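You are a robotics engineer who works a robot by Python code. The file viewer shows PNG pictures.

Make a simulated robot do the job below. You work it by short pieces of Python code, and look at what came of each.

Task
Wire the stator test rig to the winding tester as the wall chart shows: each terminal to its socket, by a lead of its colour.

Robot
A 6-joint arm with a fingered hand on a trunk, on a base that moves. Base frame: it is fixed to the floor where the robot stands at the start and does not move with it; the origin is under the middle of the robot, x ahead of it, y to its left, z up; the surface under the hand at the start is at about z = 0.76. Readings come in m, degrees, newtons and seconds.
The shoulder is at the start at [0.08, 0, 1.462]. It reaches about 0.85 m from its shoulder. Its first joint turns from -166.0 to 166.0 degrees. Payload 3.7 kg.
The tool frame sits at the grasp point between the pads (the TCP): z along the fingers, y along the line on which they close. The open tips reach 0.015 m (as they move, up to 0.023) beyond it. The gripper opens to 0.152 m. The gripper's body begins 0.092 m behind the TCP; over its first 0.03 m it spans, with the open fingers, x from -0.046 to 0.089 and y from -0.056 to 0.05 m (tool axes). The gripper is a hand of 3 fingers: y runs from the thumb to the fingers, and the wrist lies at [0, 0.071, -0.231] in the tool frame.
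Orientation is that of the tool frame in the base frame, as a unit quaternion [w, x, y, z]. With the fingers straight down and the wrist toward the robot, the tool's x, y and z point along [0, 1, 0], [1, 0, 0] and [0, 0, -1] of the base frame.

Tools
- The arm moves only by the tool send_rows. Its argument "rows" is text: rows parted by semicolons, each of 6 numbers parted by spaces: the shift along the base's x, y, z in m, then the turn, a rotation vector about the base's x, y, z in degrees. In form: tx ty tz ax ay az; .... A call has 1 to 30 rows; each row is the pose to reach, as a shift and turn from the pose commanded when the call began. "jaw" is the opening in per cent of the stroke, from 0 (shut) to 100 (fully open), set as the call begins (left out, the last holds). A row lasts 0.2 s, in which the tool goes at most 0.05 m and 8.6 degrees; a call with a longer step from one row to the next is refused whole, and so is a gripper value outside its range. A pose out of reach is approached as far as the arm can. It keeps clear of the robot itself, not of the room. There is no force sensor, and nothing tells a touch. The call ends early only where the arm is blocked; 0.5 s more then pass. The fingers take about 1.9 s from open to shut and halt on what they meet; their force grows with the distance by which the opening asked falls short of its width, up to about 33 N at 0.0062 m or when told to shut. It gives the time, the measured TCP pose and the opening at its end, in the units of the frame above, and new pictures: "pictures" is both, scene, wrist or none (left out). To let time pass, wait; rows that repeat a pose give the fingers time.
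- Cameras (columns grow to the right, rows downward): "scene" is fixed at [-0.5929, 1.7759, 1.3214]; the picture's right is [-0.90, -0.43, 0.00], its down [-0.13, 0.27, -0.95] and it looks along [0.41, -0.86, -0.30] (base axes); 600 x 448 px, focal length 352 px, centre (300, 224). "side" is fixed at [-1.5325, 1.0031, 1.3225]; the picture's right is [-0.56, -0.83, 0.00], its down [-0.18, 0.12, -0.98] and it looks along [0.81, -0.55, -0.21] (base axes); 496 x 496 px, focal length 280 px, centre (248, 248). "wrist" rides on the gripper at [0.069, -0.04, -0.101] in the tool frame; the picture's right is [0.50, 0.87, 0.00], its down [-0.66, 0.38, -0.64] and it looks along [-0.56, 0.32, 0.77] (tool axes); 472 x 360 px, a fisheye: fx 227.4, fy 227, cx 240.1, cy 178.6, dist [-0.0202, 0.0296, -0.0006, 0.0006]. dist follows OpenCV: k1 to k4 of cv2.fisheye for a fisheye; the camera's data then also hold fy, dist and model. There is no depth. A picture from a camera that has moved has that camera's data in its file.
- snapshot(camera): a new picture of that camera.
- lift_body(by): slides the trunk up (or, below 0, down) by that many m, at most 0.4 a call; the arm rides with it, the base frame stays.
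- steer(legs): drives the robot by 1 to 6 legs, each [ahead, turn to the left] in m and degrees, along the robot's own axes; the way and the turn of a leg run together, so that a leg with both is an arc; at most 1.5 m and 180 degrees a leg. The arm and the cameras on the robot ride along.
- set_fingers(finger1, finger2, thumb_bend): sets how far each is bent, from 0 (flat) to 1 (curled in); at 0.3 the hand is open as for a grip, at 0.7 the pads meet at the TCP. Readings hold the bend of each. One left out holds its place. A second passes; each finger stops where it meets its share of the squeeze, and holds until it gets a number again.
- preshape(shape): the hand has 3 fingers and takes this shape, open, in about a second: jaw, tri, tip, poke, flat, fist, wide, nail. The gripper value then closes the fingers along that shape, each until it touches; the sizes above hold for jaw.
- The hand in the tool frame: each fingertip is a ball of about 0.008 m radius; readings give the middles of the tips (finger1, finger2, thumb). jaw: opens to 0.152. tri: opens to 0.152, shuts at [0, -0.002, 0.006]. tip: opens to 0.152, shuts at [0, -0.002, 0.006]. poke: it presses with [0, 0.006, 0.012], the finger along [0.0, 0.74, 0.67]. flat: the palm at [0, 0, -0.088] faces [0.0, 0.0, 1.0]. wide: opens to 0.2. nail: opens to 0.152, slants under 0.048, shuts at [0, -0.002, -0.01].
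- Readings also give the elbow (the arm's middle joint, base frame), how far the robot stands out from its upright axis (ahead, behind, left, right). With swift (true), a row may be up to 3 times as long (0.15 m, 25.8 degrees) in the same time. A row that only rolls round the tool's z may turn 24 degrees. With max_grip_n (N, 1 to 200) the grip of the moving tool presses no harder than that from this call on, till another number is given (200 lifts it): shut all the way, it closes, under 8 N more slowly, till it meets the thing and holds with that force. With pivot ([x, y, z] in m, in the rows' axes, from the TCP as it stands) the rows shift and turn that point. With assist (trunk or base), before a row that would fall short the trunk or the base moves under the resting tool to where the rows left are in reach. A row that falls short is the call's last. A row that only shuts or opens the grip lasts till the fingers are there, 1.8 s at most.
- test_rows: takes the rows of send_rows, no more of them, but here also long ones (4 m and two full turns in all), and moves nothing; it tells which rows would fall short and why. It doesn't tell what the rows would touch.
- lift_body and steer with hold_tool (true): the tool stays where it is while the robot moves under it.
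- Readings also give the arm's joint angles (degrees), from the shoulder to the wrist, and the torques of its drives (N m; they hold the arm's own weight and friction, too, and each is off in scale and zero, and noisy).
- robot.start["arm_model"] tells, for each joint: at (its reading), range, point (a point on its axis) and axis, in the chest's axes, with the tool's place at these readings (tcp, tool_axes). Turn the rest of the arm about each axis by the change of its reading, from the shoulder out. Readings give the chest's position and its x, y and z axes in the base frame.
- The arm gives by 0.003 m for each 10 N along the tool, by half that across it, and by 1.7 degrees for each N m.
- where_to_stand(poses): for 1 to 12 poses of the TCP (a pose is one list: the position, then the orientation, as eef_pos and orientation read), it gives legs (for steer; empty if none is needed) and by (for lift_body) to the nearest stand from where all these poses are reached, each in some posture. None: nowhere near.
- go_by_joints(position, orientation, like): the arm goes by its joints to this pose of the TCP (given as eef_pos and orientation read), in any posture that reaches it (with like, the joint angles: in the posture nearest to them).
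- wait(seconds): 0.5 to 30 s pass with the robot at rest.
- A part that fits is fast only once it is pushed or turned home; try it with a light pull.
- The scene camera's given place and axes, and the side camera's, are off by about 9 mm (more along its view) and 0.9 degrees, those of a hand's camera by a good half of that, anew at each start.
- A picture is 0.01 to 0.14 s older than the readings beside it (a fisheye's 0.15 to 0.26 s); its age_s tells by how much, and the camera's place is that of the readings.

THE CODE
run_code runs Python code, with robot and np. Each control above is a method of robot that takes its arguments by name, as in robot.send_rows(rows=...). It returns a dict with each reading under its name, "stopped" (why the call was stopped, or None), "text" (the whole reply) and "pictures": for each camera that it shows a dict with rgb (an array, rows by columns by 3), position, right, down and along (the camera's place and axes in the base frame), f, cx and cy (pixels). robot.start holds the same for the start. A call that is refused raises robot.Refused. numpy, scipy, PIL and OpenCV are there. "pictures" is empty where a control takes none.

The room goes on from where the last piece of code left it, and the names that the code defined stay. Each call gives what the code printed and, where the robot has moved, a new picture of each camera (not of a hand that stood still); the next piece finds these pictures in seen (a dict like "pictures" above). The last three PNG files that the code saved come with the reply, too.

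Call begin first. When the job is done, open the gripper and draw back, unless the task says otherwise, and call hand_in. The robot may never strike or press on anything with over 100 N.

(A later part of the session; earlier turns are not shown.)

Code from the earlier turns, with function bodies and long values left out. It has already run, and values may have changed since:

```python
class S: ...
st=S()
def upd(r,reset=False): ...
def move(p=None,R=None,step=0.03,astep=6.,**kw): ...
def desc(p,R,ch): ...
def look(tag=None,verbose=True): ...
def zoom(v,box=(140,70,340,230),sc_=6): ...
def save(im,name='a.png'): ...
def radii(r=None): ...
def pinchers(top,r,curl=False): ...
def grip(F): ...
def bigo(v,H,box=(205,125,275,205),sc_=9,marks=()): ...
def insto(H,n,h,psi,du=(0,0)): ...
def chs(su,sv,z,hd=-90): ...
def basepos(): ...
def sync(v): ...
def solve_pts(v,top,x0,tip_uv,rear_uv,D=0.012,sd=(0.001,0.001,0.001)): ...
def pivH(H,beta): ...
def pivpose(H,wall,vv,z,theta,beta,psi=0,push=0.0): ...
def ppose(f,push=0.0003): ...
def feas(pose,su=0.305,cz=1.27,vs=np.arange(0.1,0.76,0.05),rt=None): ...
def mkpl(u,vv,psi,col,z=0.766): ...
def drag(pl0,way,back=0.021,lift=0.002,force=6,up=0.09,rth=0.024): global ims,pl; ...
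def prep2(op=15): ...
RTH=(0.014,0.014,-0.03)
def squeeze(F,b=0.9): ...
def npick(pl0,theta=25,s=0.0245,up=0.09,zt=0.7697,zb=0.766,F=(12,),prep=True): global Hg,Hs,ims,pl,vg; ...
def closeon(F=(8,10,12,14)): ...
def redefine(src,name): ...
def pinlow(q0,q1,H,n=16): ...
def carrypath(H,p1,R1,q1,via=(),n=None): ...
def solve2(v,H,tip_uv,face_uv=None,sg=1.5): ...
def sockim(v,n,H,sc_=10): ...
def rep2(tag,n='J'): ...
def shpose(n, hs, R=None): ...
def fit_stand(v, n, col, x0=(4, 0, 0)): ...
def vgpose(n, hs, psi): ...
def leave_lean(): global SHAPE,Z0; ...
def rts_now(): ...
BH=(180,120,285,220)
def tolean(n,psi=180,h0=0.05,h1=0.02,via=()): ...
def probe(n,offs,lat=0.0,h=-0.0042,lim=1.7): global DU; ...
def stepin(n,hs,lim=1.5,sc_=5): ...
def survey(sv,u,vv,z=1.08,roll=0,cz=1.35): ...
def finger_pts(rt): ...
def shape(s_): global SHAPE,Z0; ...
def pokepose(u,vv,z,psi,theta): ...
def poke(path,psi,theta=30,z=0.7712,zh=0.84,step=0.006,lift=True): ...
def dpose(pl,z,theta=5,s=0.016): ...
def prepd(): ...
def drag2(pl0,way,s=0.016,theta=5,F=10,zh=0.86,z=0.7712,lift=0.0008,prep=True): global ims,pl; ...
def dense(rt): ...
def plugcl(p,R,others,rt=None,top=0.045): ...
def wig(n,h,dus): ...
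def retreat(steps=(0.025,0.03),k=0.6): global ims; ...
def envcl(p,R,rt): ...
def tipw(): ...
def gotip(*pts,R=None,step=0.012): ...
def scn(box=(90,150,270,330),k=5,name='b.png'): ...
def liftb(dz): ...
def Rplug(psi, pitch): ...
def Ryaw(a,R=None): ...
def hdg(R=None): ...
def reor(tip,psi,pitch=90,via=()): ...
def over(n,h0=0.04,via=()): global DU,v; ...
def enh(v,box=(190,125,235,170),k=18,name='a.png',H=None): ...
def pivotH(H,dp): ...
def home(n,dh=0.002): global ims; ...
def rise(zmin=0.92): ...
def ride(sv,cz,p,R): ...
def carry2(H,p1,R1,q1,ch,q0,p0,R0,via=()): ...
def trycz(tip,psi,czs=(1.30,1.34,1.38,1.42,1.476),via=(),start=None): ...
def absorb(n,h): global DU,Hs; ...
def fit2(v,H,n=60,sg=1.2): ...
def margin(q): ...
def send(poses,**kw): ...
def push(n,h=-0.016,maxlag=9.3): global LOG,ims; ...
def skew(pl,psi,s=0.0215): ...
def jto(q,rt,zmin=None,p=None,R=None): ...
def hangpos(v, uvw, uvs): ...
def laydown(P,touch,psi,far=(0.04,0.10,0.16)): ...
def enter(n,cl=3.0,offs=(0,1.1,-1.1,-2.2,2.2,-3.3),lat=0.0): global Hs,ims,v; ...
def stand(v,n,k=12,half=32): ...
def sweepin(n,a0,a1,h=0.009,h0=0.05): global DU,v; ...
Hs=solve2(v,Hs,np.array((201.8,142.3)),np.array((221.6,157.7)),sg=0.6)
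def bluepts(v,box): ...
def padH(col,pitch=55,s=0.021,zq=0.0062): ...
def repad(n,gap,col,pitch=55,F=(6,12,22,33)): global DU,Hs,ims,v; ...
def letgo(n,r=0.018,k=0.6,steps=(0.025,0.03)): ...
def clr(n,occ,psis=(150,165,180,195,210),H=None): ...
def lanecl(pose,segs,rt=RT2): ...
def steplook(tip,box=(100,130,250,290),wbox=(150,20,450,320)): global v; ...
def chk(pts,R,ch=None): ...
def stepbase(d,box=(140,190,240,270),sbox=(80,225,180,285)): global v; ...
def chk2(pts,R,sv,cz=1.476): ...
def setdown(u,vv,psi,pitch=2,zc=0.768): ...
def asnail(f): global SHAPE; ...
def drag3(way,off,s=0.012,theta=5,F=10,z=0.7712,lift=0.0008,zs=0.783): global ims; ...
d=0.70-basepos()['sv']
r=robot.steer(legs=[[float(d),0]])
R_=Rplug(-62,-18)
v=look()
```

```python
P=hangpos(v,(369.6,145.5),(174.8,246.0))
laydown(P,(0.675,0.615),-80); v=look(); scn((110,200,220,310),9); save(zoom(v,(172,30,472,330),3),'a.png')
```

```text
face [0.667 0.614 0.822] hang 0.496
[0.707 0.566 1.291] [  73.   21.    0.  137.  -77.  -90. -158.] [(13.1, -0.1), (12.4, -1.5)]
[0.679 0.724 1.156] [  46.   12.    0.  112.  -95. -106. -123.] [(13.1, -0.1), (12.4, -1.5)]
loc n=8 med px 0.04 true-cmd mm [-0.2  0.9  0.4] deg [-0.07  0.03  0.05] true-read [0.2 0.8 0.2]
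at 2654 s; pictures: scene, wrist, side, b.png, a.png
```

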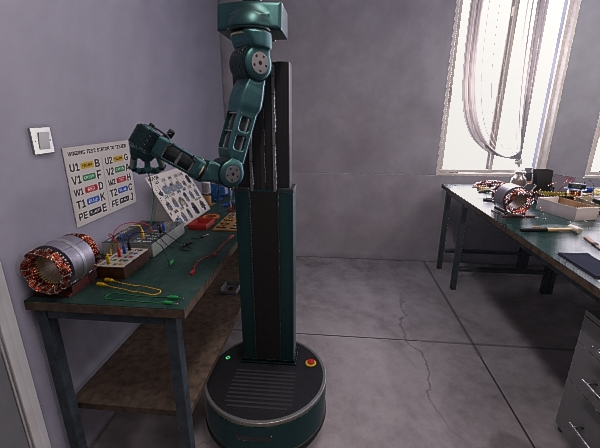

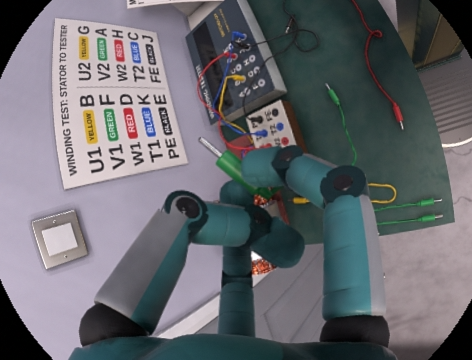

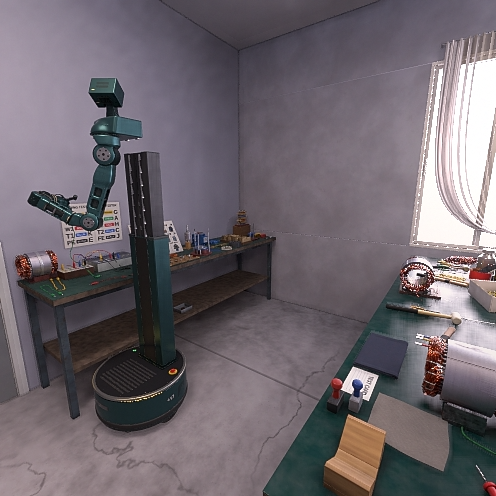

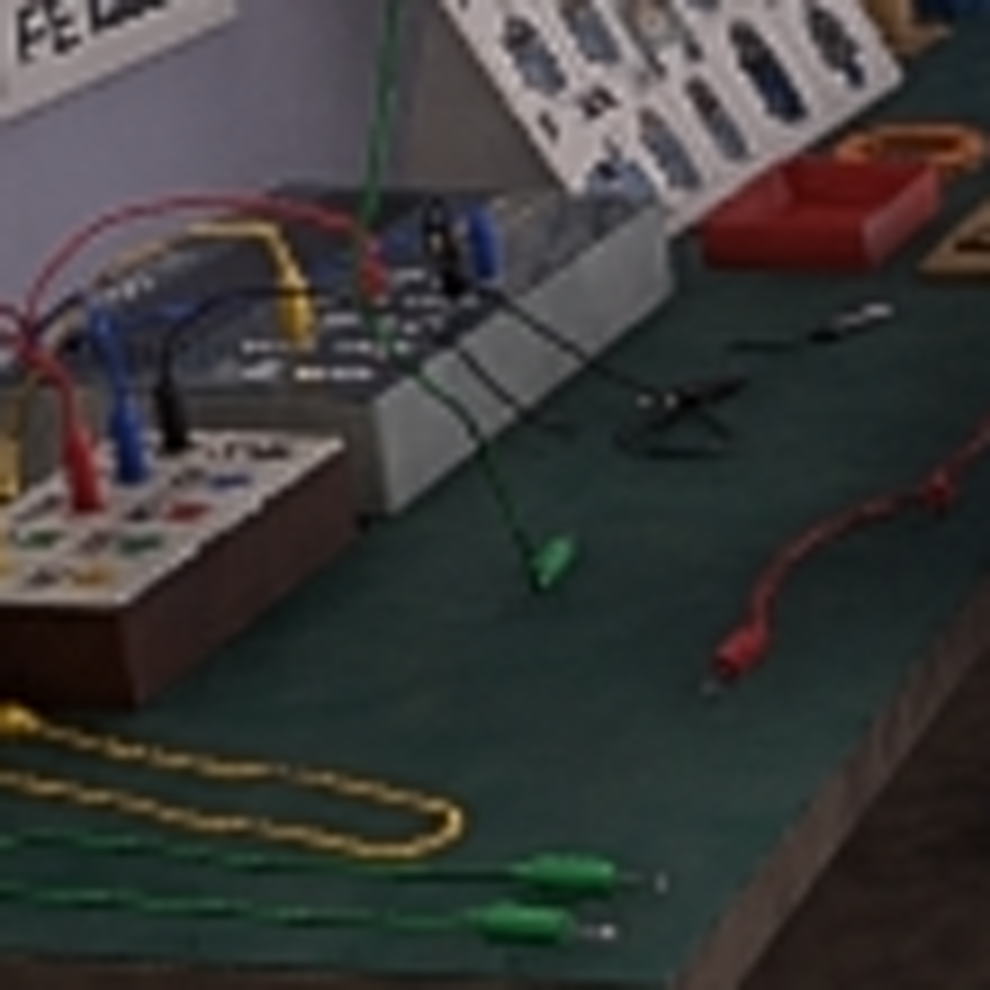

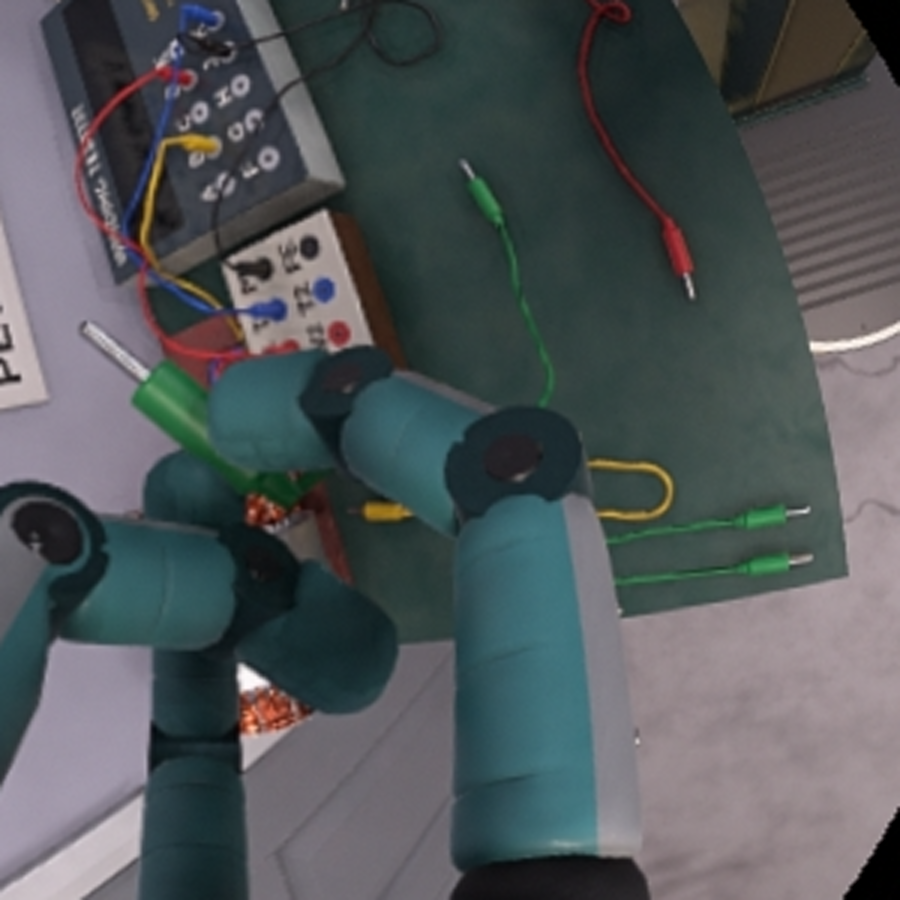

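```python
R_=Rplug(-65,-5); print(chk([(0.70,0.73,1.10),(0.72,0.73,1.04)],R_))
try: gotip((0.70,0.73,1.10),(0.72,0.73,1.04),R=R_,step=0.008)
except AssertionError as e: print(e)
trycz((0.78,0.75,0.885),180,czs=(1.30,1.34,1.38),start=(0.72,0.73,0.905))
```

```text
(6, 3, array([  54.,   15.,    0.,   93.,  -76., -105., -104.]))
[0.72 0.73 1.04] [  54.   15.    0.   93.  -76. -105. -104.] [(13.1, -0.1), (12.4, -1.5)]
1.3 {'margin': np.float64(4.2), 'jump': np.float64(5.9), 'q': array([  80.,    4.,    0.,  123.,   -5., -104.,    9.]), 'cl': {'arm': (0.168, 'table'), 'fing': (0.103, 'rig'), 'body': (0.138, 'table')}}
1.34 {'margin': np.float64(8.9), 'jump': np.float64(5.5), 'q': array([ 80.,   1.,   0., 117.,  -5., -95.,  10.]), 'cl': {'arm': (0.206, 'table'), 'fing': (0.103, 'rig'), 'body': (0.14, 'table')}}
1.38 {'margin': np.float64(12.6), 'jump': np.float64(5.3), 'q': array([ 80.,  -1.,   0., 110.,  -5., -87.,  11.]), 'cl': {'arm': (0.244, 'table'), 'fing': (0.103, 'rig'), 'body': (0.142, 'table')}}
at 2658 s; pictures: scene, wrist, side
```

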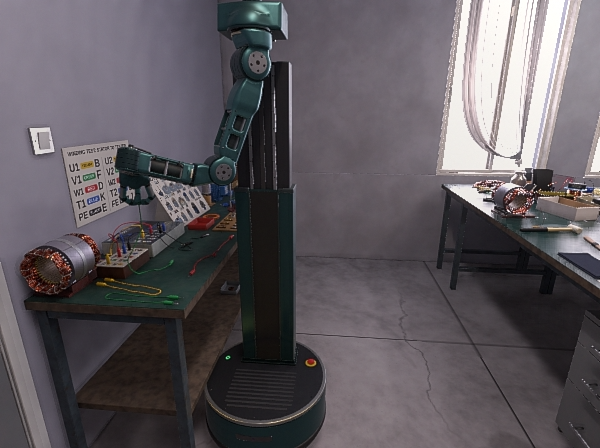

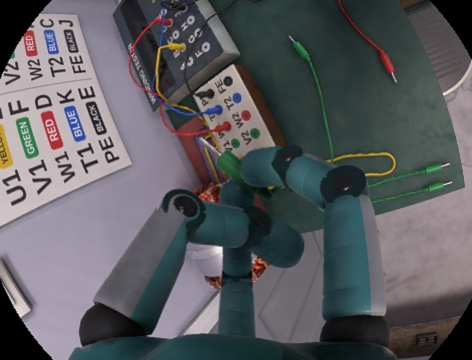

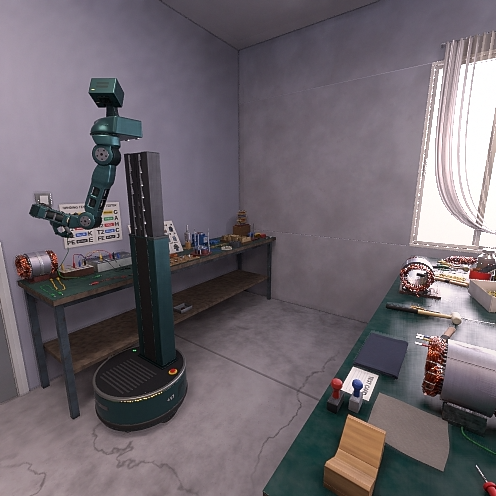

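```python
liftb(-0.12); reor((0.76,0.745,0.885),200); v=look(); 
if v['nf']>=5: sync(v)
scn((90,200,210,320),8); save(bigo(v,Hs,BH,7),'a.png')
```

```text
chest 1.358 [0.72  0.73  0.919] [(13.1, -0.1), (12.4, -1.5)]
[0.76  0.745 0.885] [ 93.  -3.   0. 116.   8. -92. -20.] [(13.1, -0.1), (12.4, -1.5)]
loc n=18 med px 0.06 true-cmd mm [0.4 0.2 1. ] deg [0.19 0.46 0.53] true-read [ 0.4 -0.   0.9]
at 2666 s; pictures: scene, wrist, side, b.png, a.png
```

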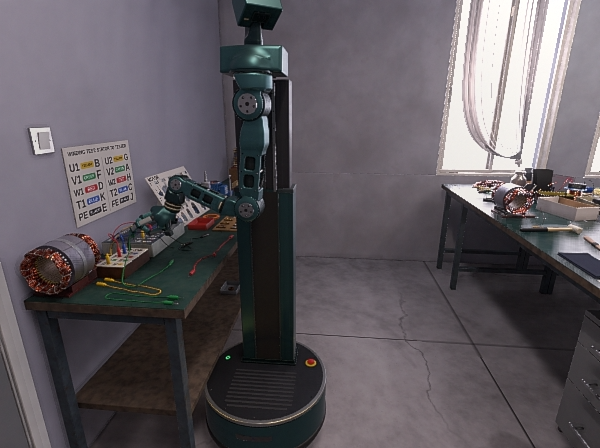

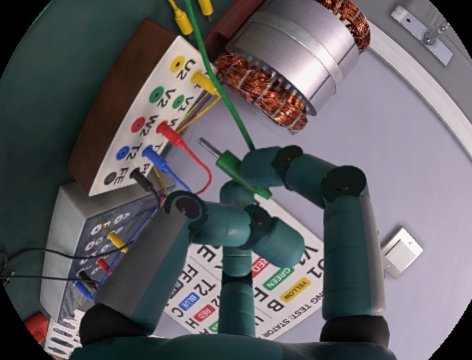

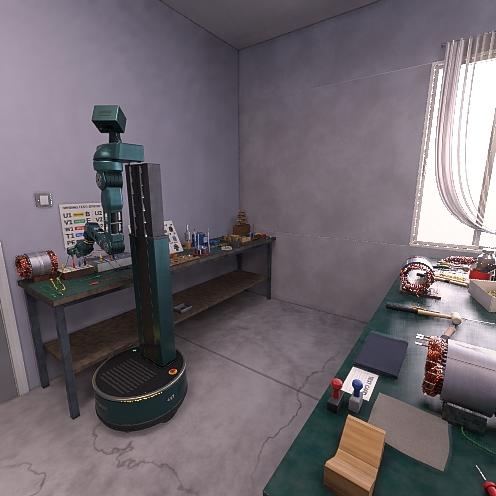

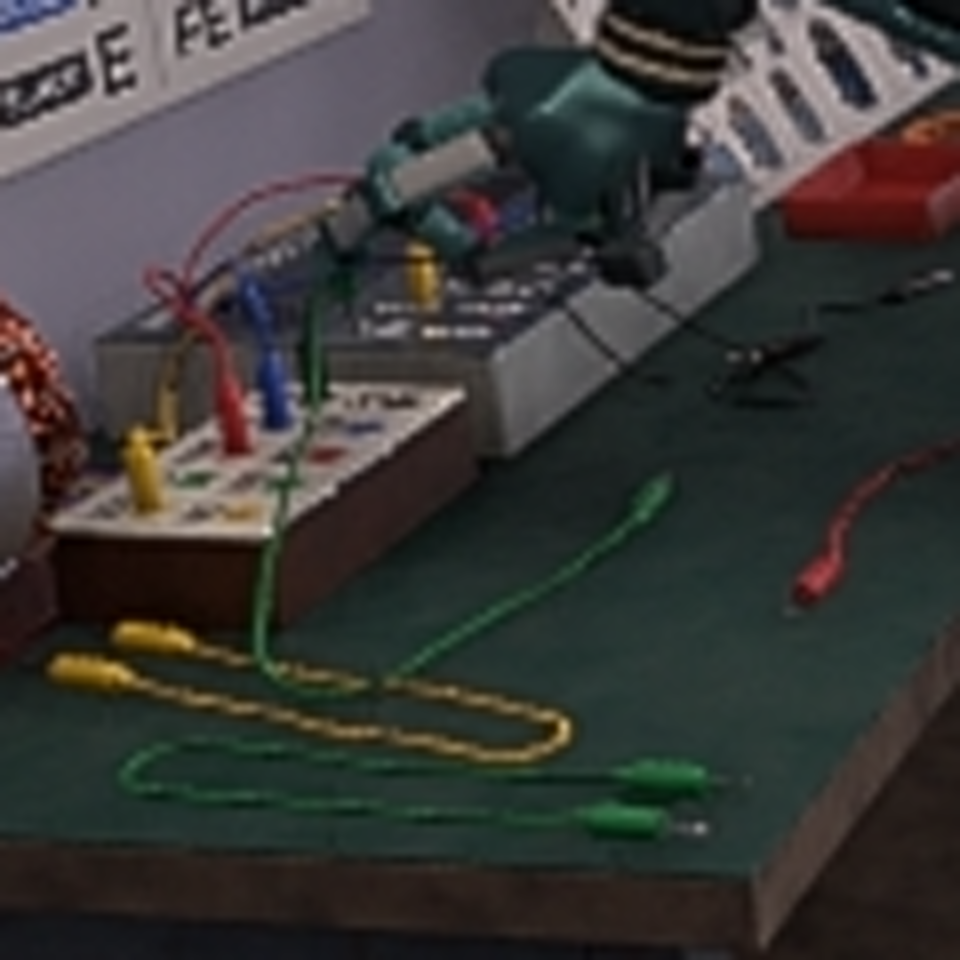

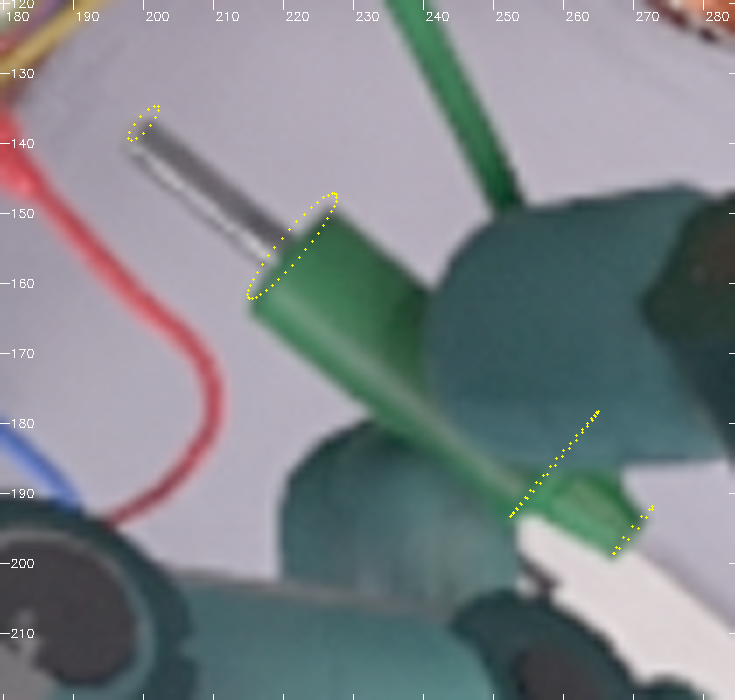

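```python
Hs=fit2(v,Hs,n=80); enh(v,H=Hs,name='b.png')
PSI=182
print(plugcl(*insto(Hs,'V1',-0.020,PSI),['U1','W1']),envcl(*insto(Hs,'V1',-0.020,PSI),RTH))
over('V1',0.05)
```

```text
held [-14.   -0.   26.4  61.7   0.2] 14 [(13.1, -0.1), (12.4, -1.5)]
{'U1': np.float64(5.3), 'W1': np.float64(3.5)} {'rig': -5, 'stator': 27}
11 {'margin': np.float64(22.4), 'jump': np.float64(5.3), 'q': array([ 85.,  10.,   0.,  84.,  -2., -72.,   4.]), 'cl': {'arm': (0.175, 'rig'), 'fing': (0.009, 'rig'), 'body': (0.05, 'rig')}}
loc n=12 med px 0.07 true-cmd mm [ 0.   0.1 -1. ] deg [-0.34 -0.06 -0.25] true-read [ 0.8 -0.4  0.1]
[(13.1, -0.1), (12.4, -1.5), (-28.8, -41.2)]
loc n=11 med px 0.10 true-cmd mm [ 0.2 -0.1 -0.1] deg [ 0.2  -0.09 -0.24] true-read [-0.6  0.5 -2. ]
at 2671 s; pictures: scene, wrist, side, b.png, a.png
```

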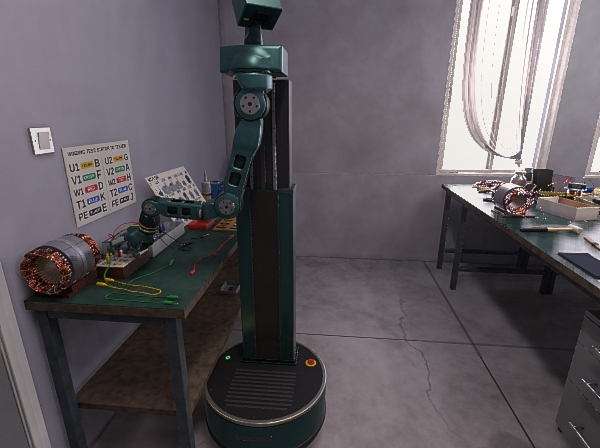

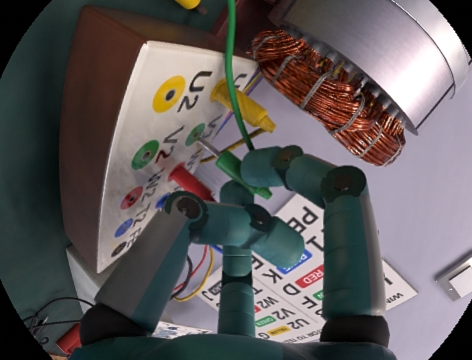

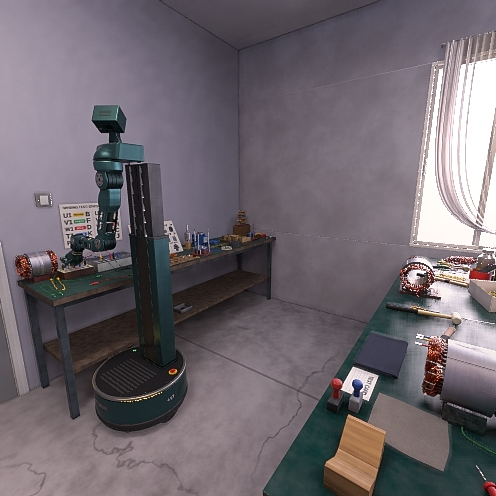

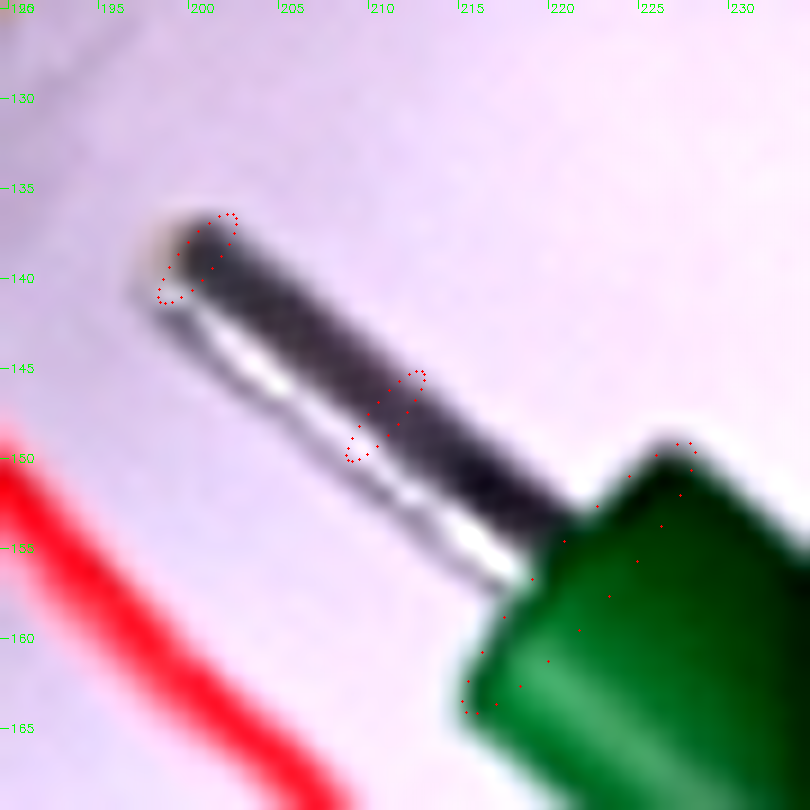

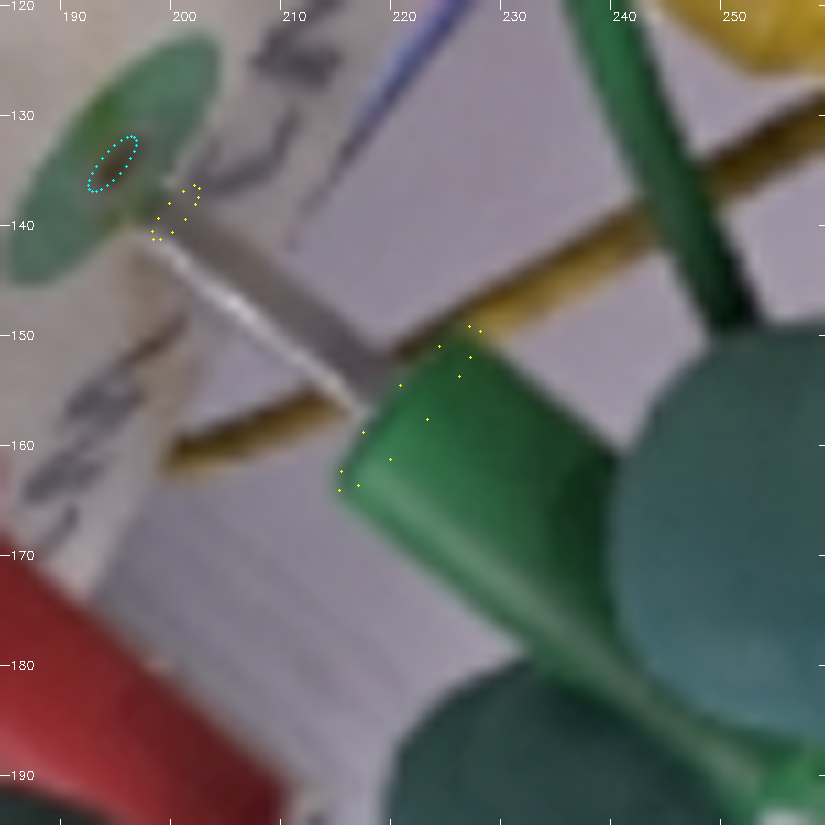

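```python
Hs=solve2(v,Hs,(197.0,137.3),(220.2,156.6),sg=0.6); move(*insto(Hs,'V1',0.005,PSI),step=0.003); v=look(); sync(v); enh(v,H=Hs,name='b.png'); save(sockim(v,'V1',Hs,11),'a.png')
```

```text
held [-14.    0.3  27.1  64.7   0.8]
loc n=11 med px 0.09 true-cmd mm [-0.   0.5 -0.3] deg [-0.39 -0.17  0.08] true-read [ 1.5  0.  -1.2]
at 2672 s; pictures: scene, wrist, side, b.png, a.png
```

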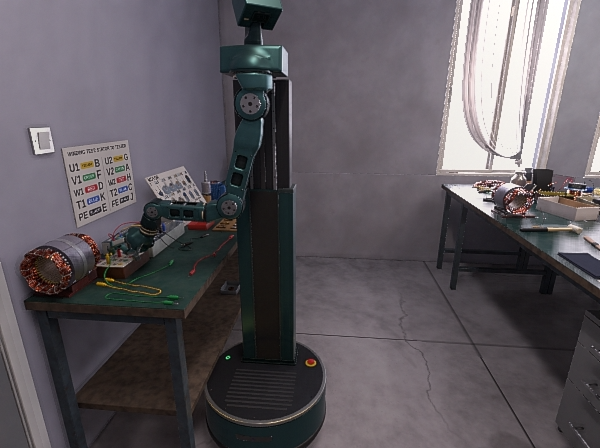

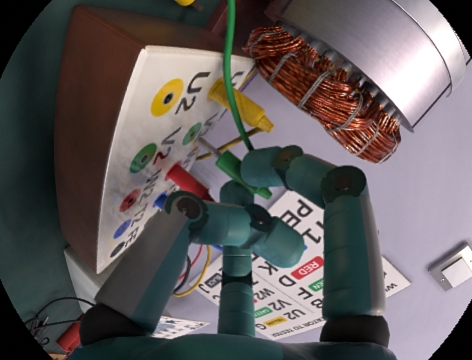

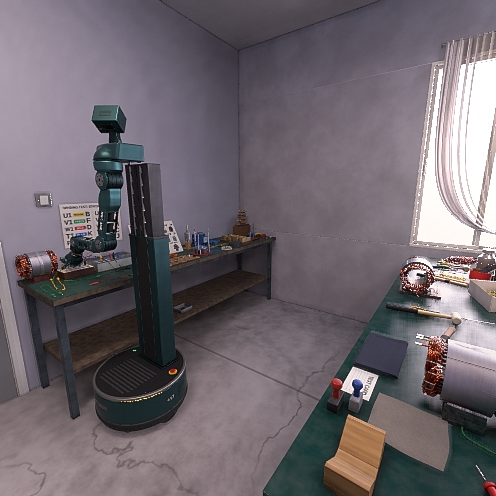

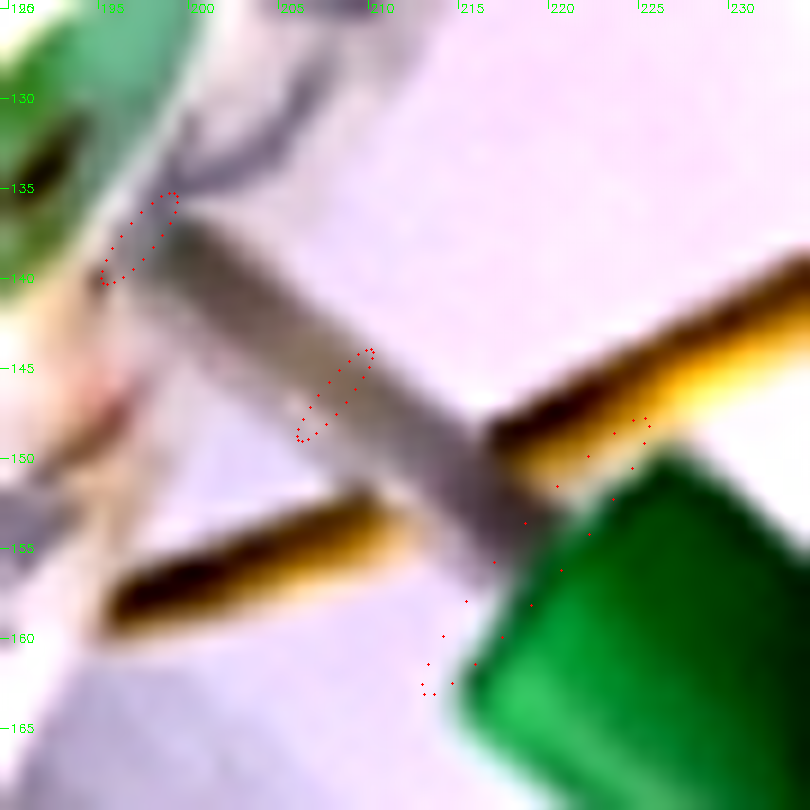

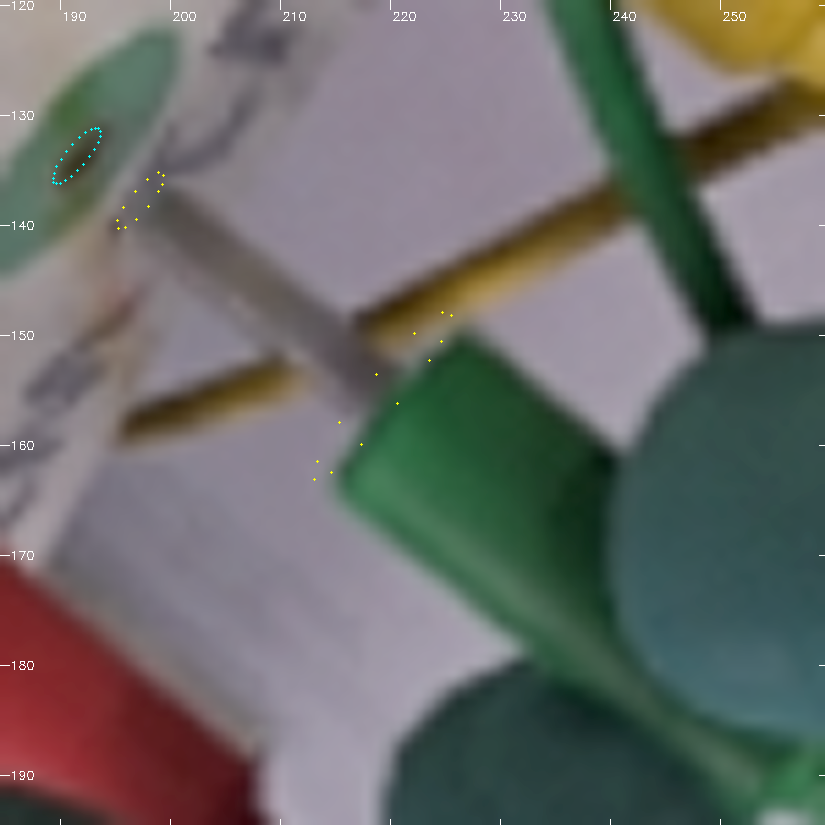

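```python
Hs=solve2(v,dict(Hs,x=np.array([-14,0,26.6,62.5,0.4])),(198.3,138.3),(220.6,156.6),sg=0.6); move(*insto(Hs,'V1',0.004,PSI),step=0.003); ok=enter('V1',cl=3)
```

```text
held [-14.    0.1  26.7  63.7   0.5]
off 0 [1.2 0.  3.1] 8 5.76
off 1.1 [ 1.  -0.9  1. ] 6 8.06
DU [ 0.00093204 -0.0005842 ]
absorbed [-14.1   0.1  26.4  65.    1.3]
-0.008 [ 0.4 -0.8  1.2] 2 [7.76, -0.32, 4.19] [(13.1, -0.1), (12.4, -1.5), (-28.8, -40.5)]
-0.012 [ 0.4 -0.4  0.6] 6 [8.86, -0.68, 4.31] [(13.1, -0.1), (12.4, -1.5), (-29.4, -40.4)]
[-13.1   0.   29.2  53.    1.2] {'rig': 3, 'stator': 22}
at 2686 s; pictures: scene, wrist, side, a.png
```

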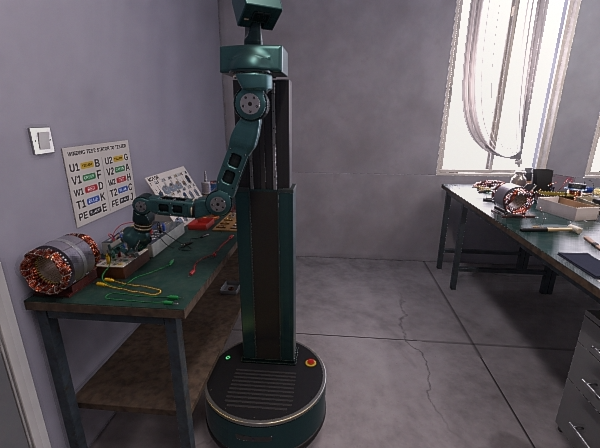

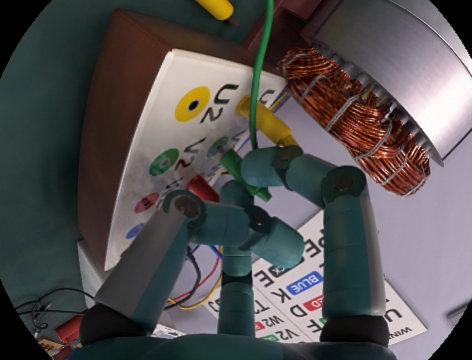

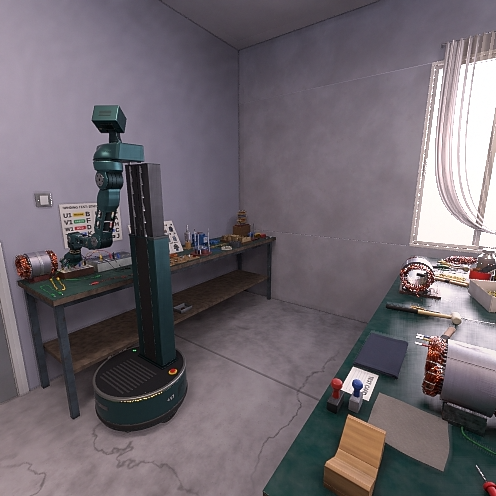

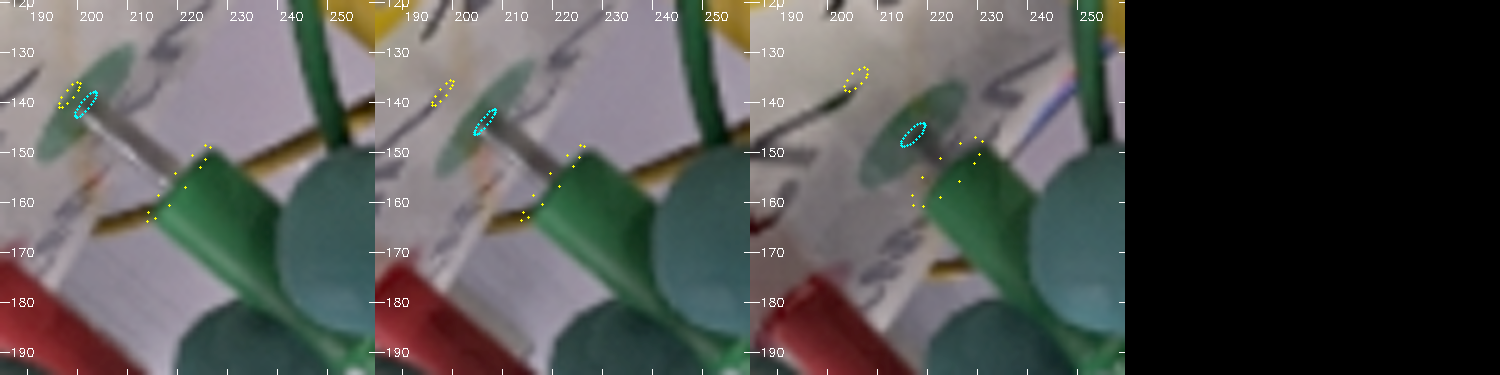

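```python
print(plugcl(*insto(Hs,'V1',-0.020,PSI),['U1','W1'])); ck=push('V1'); v=look(); save(stand(v,'V1'),'b.png')
```

```text
{'U1': np.float64(1.6), 'W1': np.float64(1.2)}
-0.0160 lag [ 0.5 -0.7  2.7] depth -13.3 nf 6 tq 7.5 [(13.1, -0.1), (12.4, -1.5)]
-0.0180 lag [ 0.3 -0.1  3.7] depth -14.3 nf 6 tq 6.5 [(13.1, -0.1), (12.4, -1.5)]
-0.0200 lag [ 0.5 -0.5  4.4] depth -15.6 nf 4 tq 5.6 [(13.1, -0.1), (12.4, -1.5)]
-0.0220 lag [ 1.2 -0.8  5. ] depth -17.0 nf 4 tq 5.5 [(12.5, -0.8), (12.4, -1.5)]
-0.0240 lag [ 0.8 -0.9  5.3] depth -18.7 nf 4 tq 6.0 [(11.9, -0.7), (10.6, -1.0)]
-0.0260 lag [ 0.9 -0.6  6.7] depth -19.3 nf 4 tq 4.5 [(11.9, -0.7), (10.6, -1.0)]
-0.0280 lag [ 1.1 -0.6  8.4] depth -19.6 nf 4 tq 4.2 [(11.9, -0.7), (10.6, -1.0)]
-0.0300 lag [ 1.1 -0.7  9.9] depth -20.1 nf 4 tq 2.8 [(11.9, -0.7), (10.6, -1.0)]
NO CLICK
loc n=4 med px 0.17 true-cmd mm [ 1.  -0.7  9.9] deg [ 0.1  -1.05  0.58] true-read [ 1.3 -1.2 -0.8]
at 2694 s; pictures: scene, wrist, side, a.png, b.png
```

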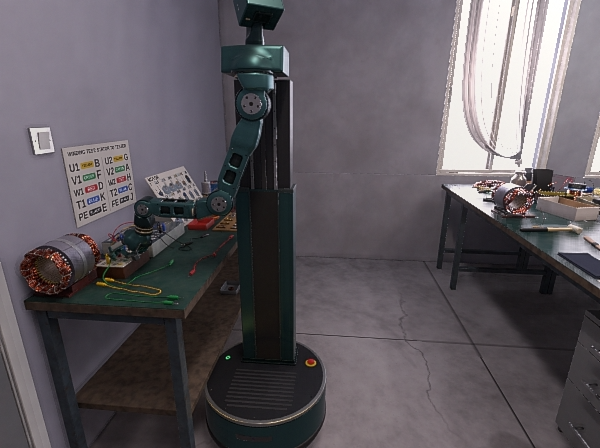

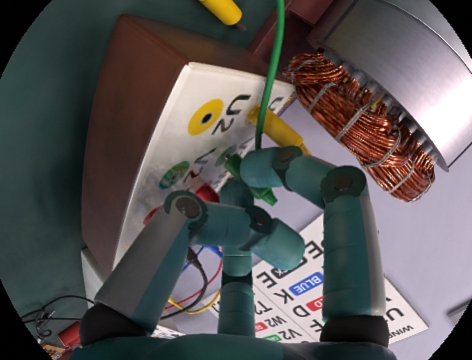

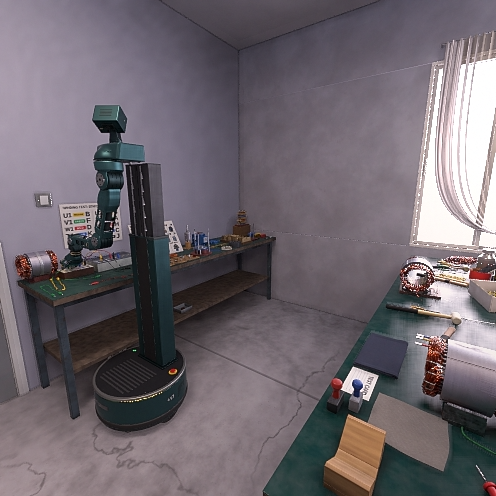

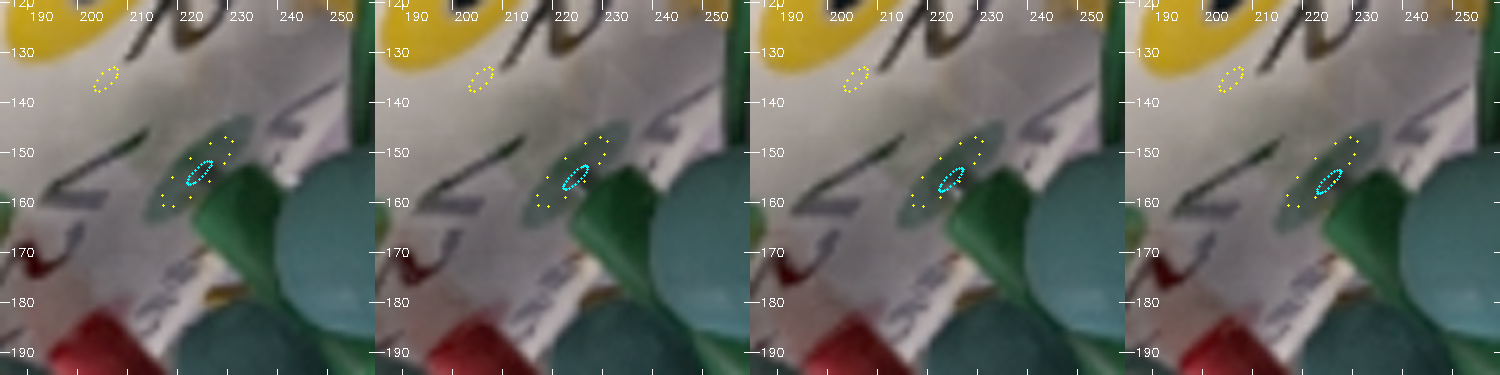

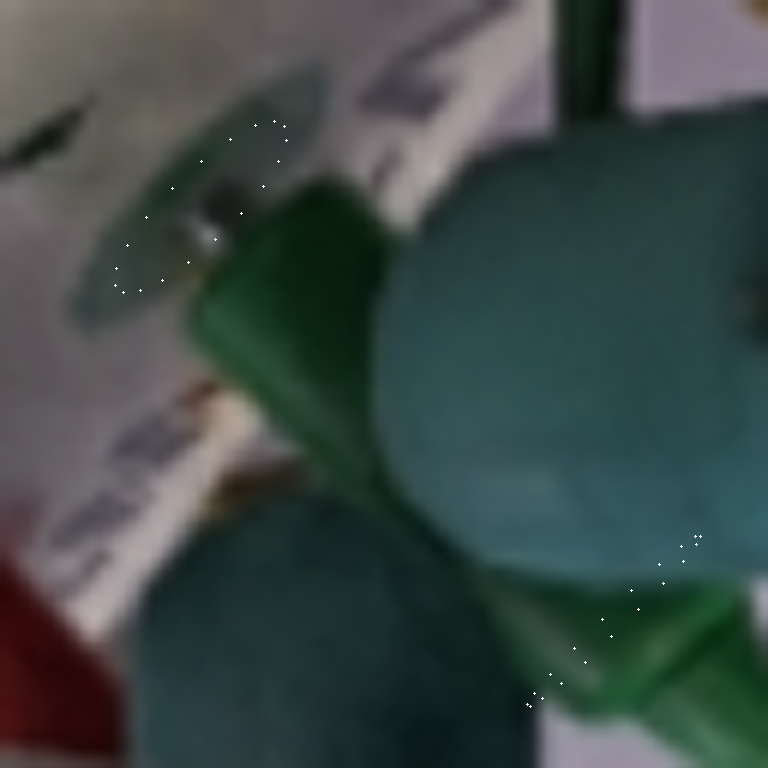

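```python
move(*insto(Hs,'V1',-0.0180,PSI),step=0.003); grip(200); pinchers('th',0.0165); v=look(); print(radii()); save(stand(v,'V1'),'b.png')
for pit in (45,50,55):
    H_=padH('green',pit); print(pit,H_['x'],envcl(*insto(H_,'V1',-0.021,180),RTH),plugcl(*insto(H_,'V1',-0.021,180),['U1','W1']))
```

```text
loc n=4 med px 0.17 true-cmd mm [-0.2 -1.   3.5] deg [-0.21 -0.27  0.36] true-read [ 0.8 -0.7 -0.7]
[(18.3, 2.7), (18.9, 4.4), (-28.7, -39.9)]
45 [-11.24299782   0.          32.66726189  45.           0.        ] {'rig': 11, 'stator': 18} {'U1': np.float64(-2.2), 'W1': np.float64(-2.2)}
50 [-12.2170837    0.          31.64297261  50.           0.        ] {'rig': 7, 'stator': 21} {'U1': np.float64(-0.1), 'W1': np.float64(-0.1)}
55 [-13.09819019   0.          30.53768388  55.           0.        ] {'rig': 2, 'stator': 23} {'U1': np.float64(1.9), 'W1': np.float64(1.9)}
at 2698 s; pictures: scene, wrist, side, b.png
```

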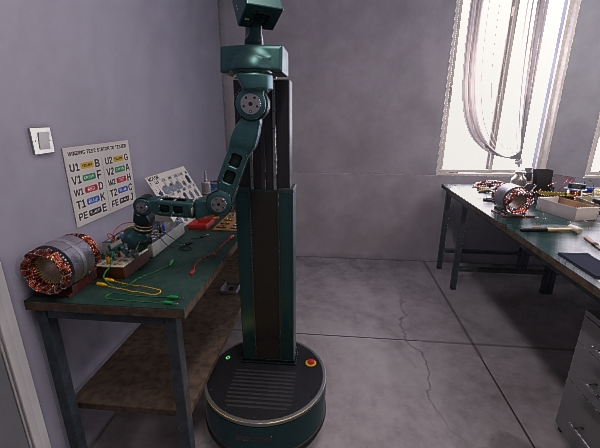

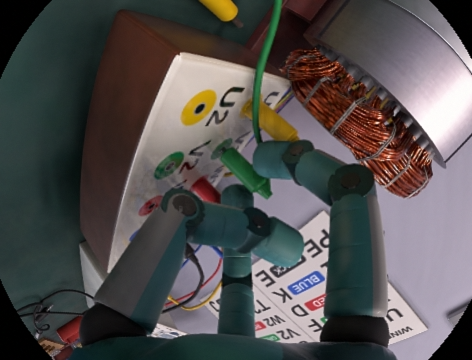

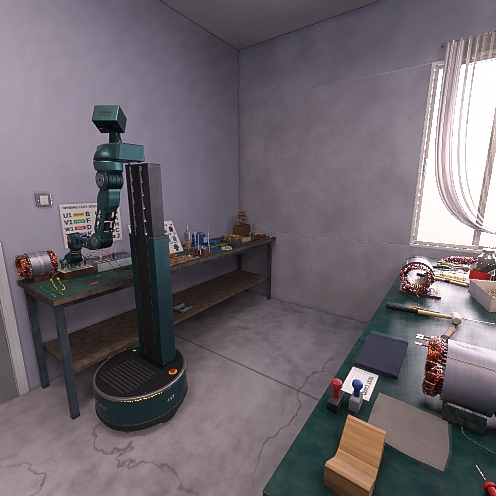

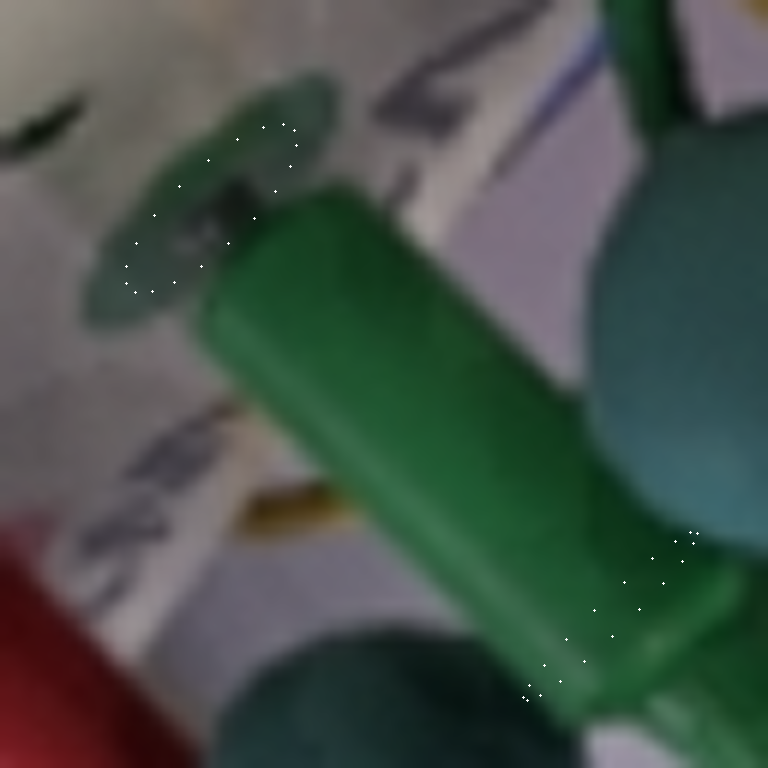

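```python
PSI=180; move(st.p+[0,0,0.006],step=0.003); repad('V1',0.0040,'green',pitch=54)
```

```text
{'rig': 3, 'stator': 23} {'T1': np.float64(21.4), 'U1': np.float64(1.5), 'W1': np.float64(1.5)}
6 [(14.3, 4.7), (14.8, 3.7)] [ 0.2 -0.5 -0.2]
12 [(13.1, 4.7), (14.6, 4.0)] [ 0.3 -0.5 -0.2]
22 [(13.1, 4.7), (12.5, 3.8)] [ 0.1 -0.3 -0.1]
33 [(13.1, 4.7), (12.1, 3.6)] [ 0.3 -0.4 -0.1]
at 2711 s; pictures: scene, wrist, side, b.png
```

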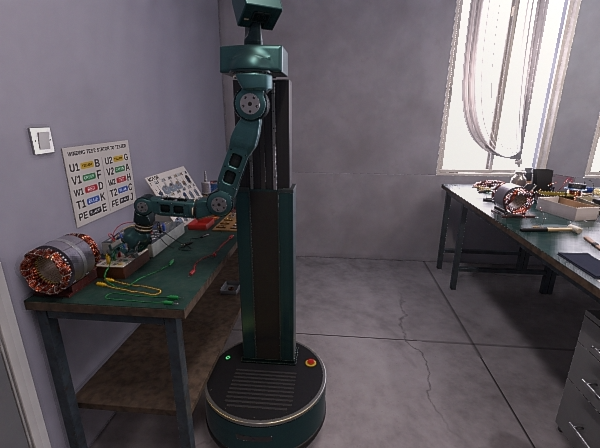

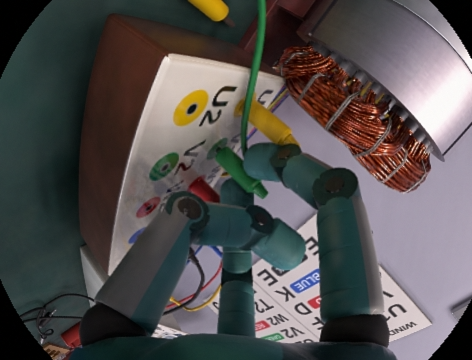

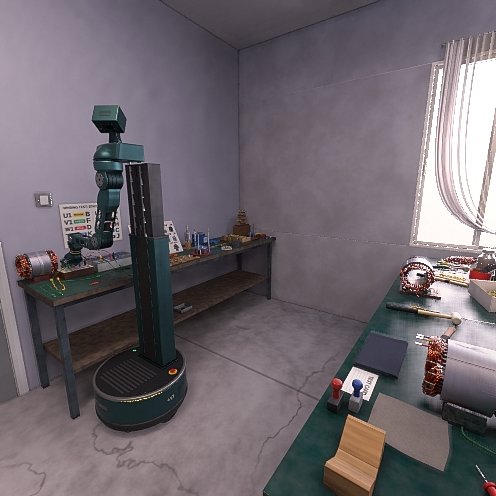

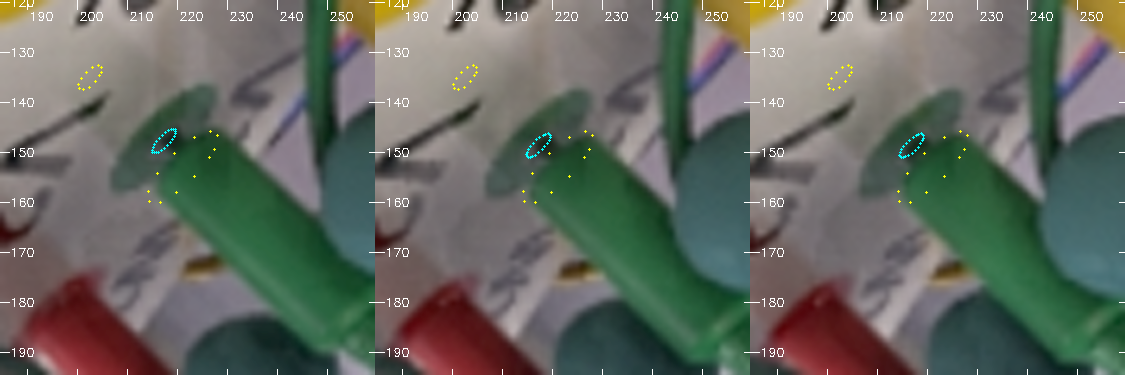

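```python
ck=push('V1',h=-0.0165); v=look(); save(stand(v,'V1'),'b.png')
```

```text
-0.0165 lag [ 0.2 -0.1  2.3] depth -14.2 nf 5 tq 6.3 [(13.1, 4.7), (12.1, 3.6)]
-0.0185 lag [ 1.  -0.4  3.7] depth -14.8 nf 5 tq 6.2 [(13.1, 4.7), (11.7, 3.4)]
-0.0205 lag [ 1.6 -0.5  5.1] depth -15.4 nf 4 tq 4.3 [(13.1, 4.7), (11.7, 3.4)]
-0.0225 lag [ 2.  -1.   6.5] depth -16.0 nf 4 tq 3.4 [(13.1, 4.7), (11.4, 1.9)]
-0.0245 lag [ 2.2 -1.1  6.6] depth -17.9 nf 4 tq 3.0 [(15.5, 5.0), (11.4, 1.9)]
-0.0265 lag [ 2.1 -1.   7.8] depth -18.7 nf 4 tq 3.2 [(15.5, 5.0), (10.6, 2.6)]
-0.0285 lag [ 2.  -1.3  9. ] depth -19.5 nf 4 tq 0.9 [(15.5, 5.0), (10.6, 2.6)]
-0.0305 lag [ 2.1 -1.4 10.8] depth -19.7 nf 4 tq 0.9 [(15.5, 5.0), (10.6, 2.6)]
NO CLICK
loc n=4 med px 0.18 true-cmd mm [ 2.1 -1.4 10.8] deg [ 0.22 -1.39  0.2 ] true-read [0.3 0.3 0.1]
at 2719 s; pictures: scene, wrist, side, a.png, b.png
```

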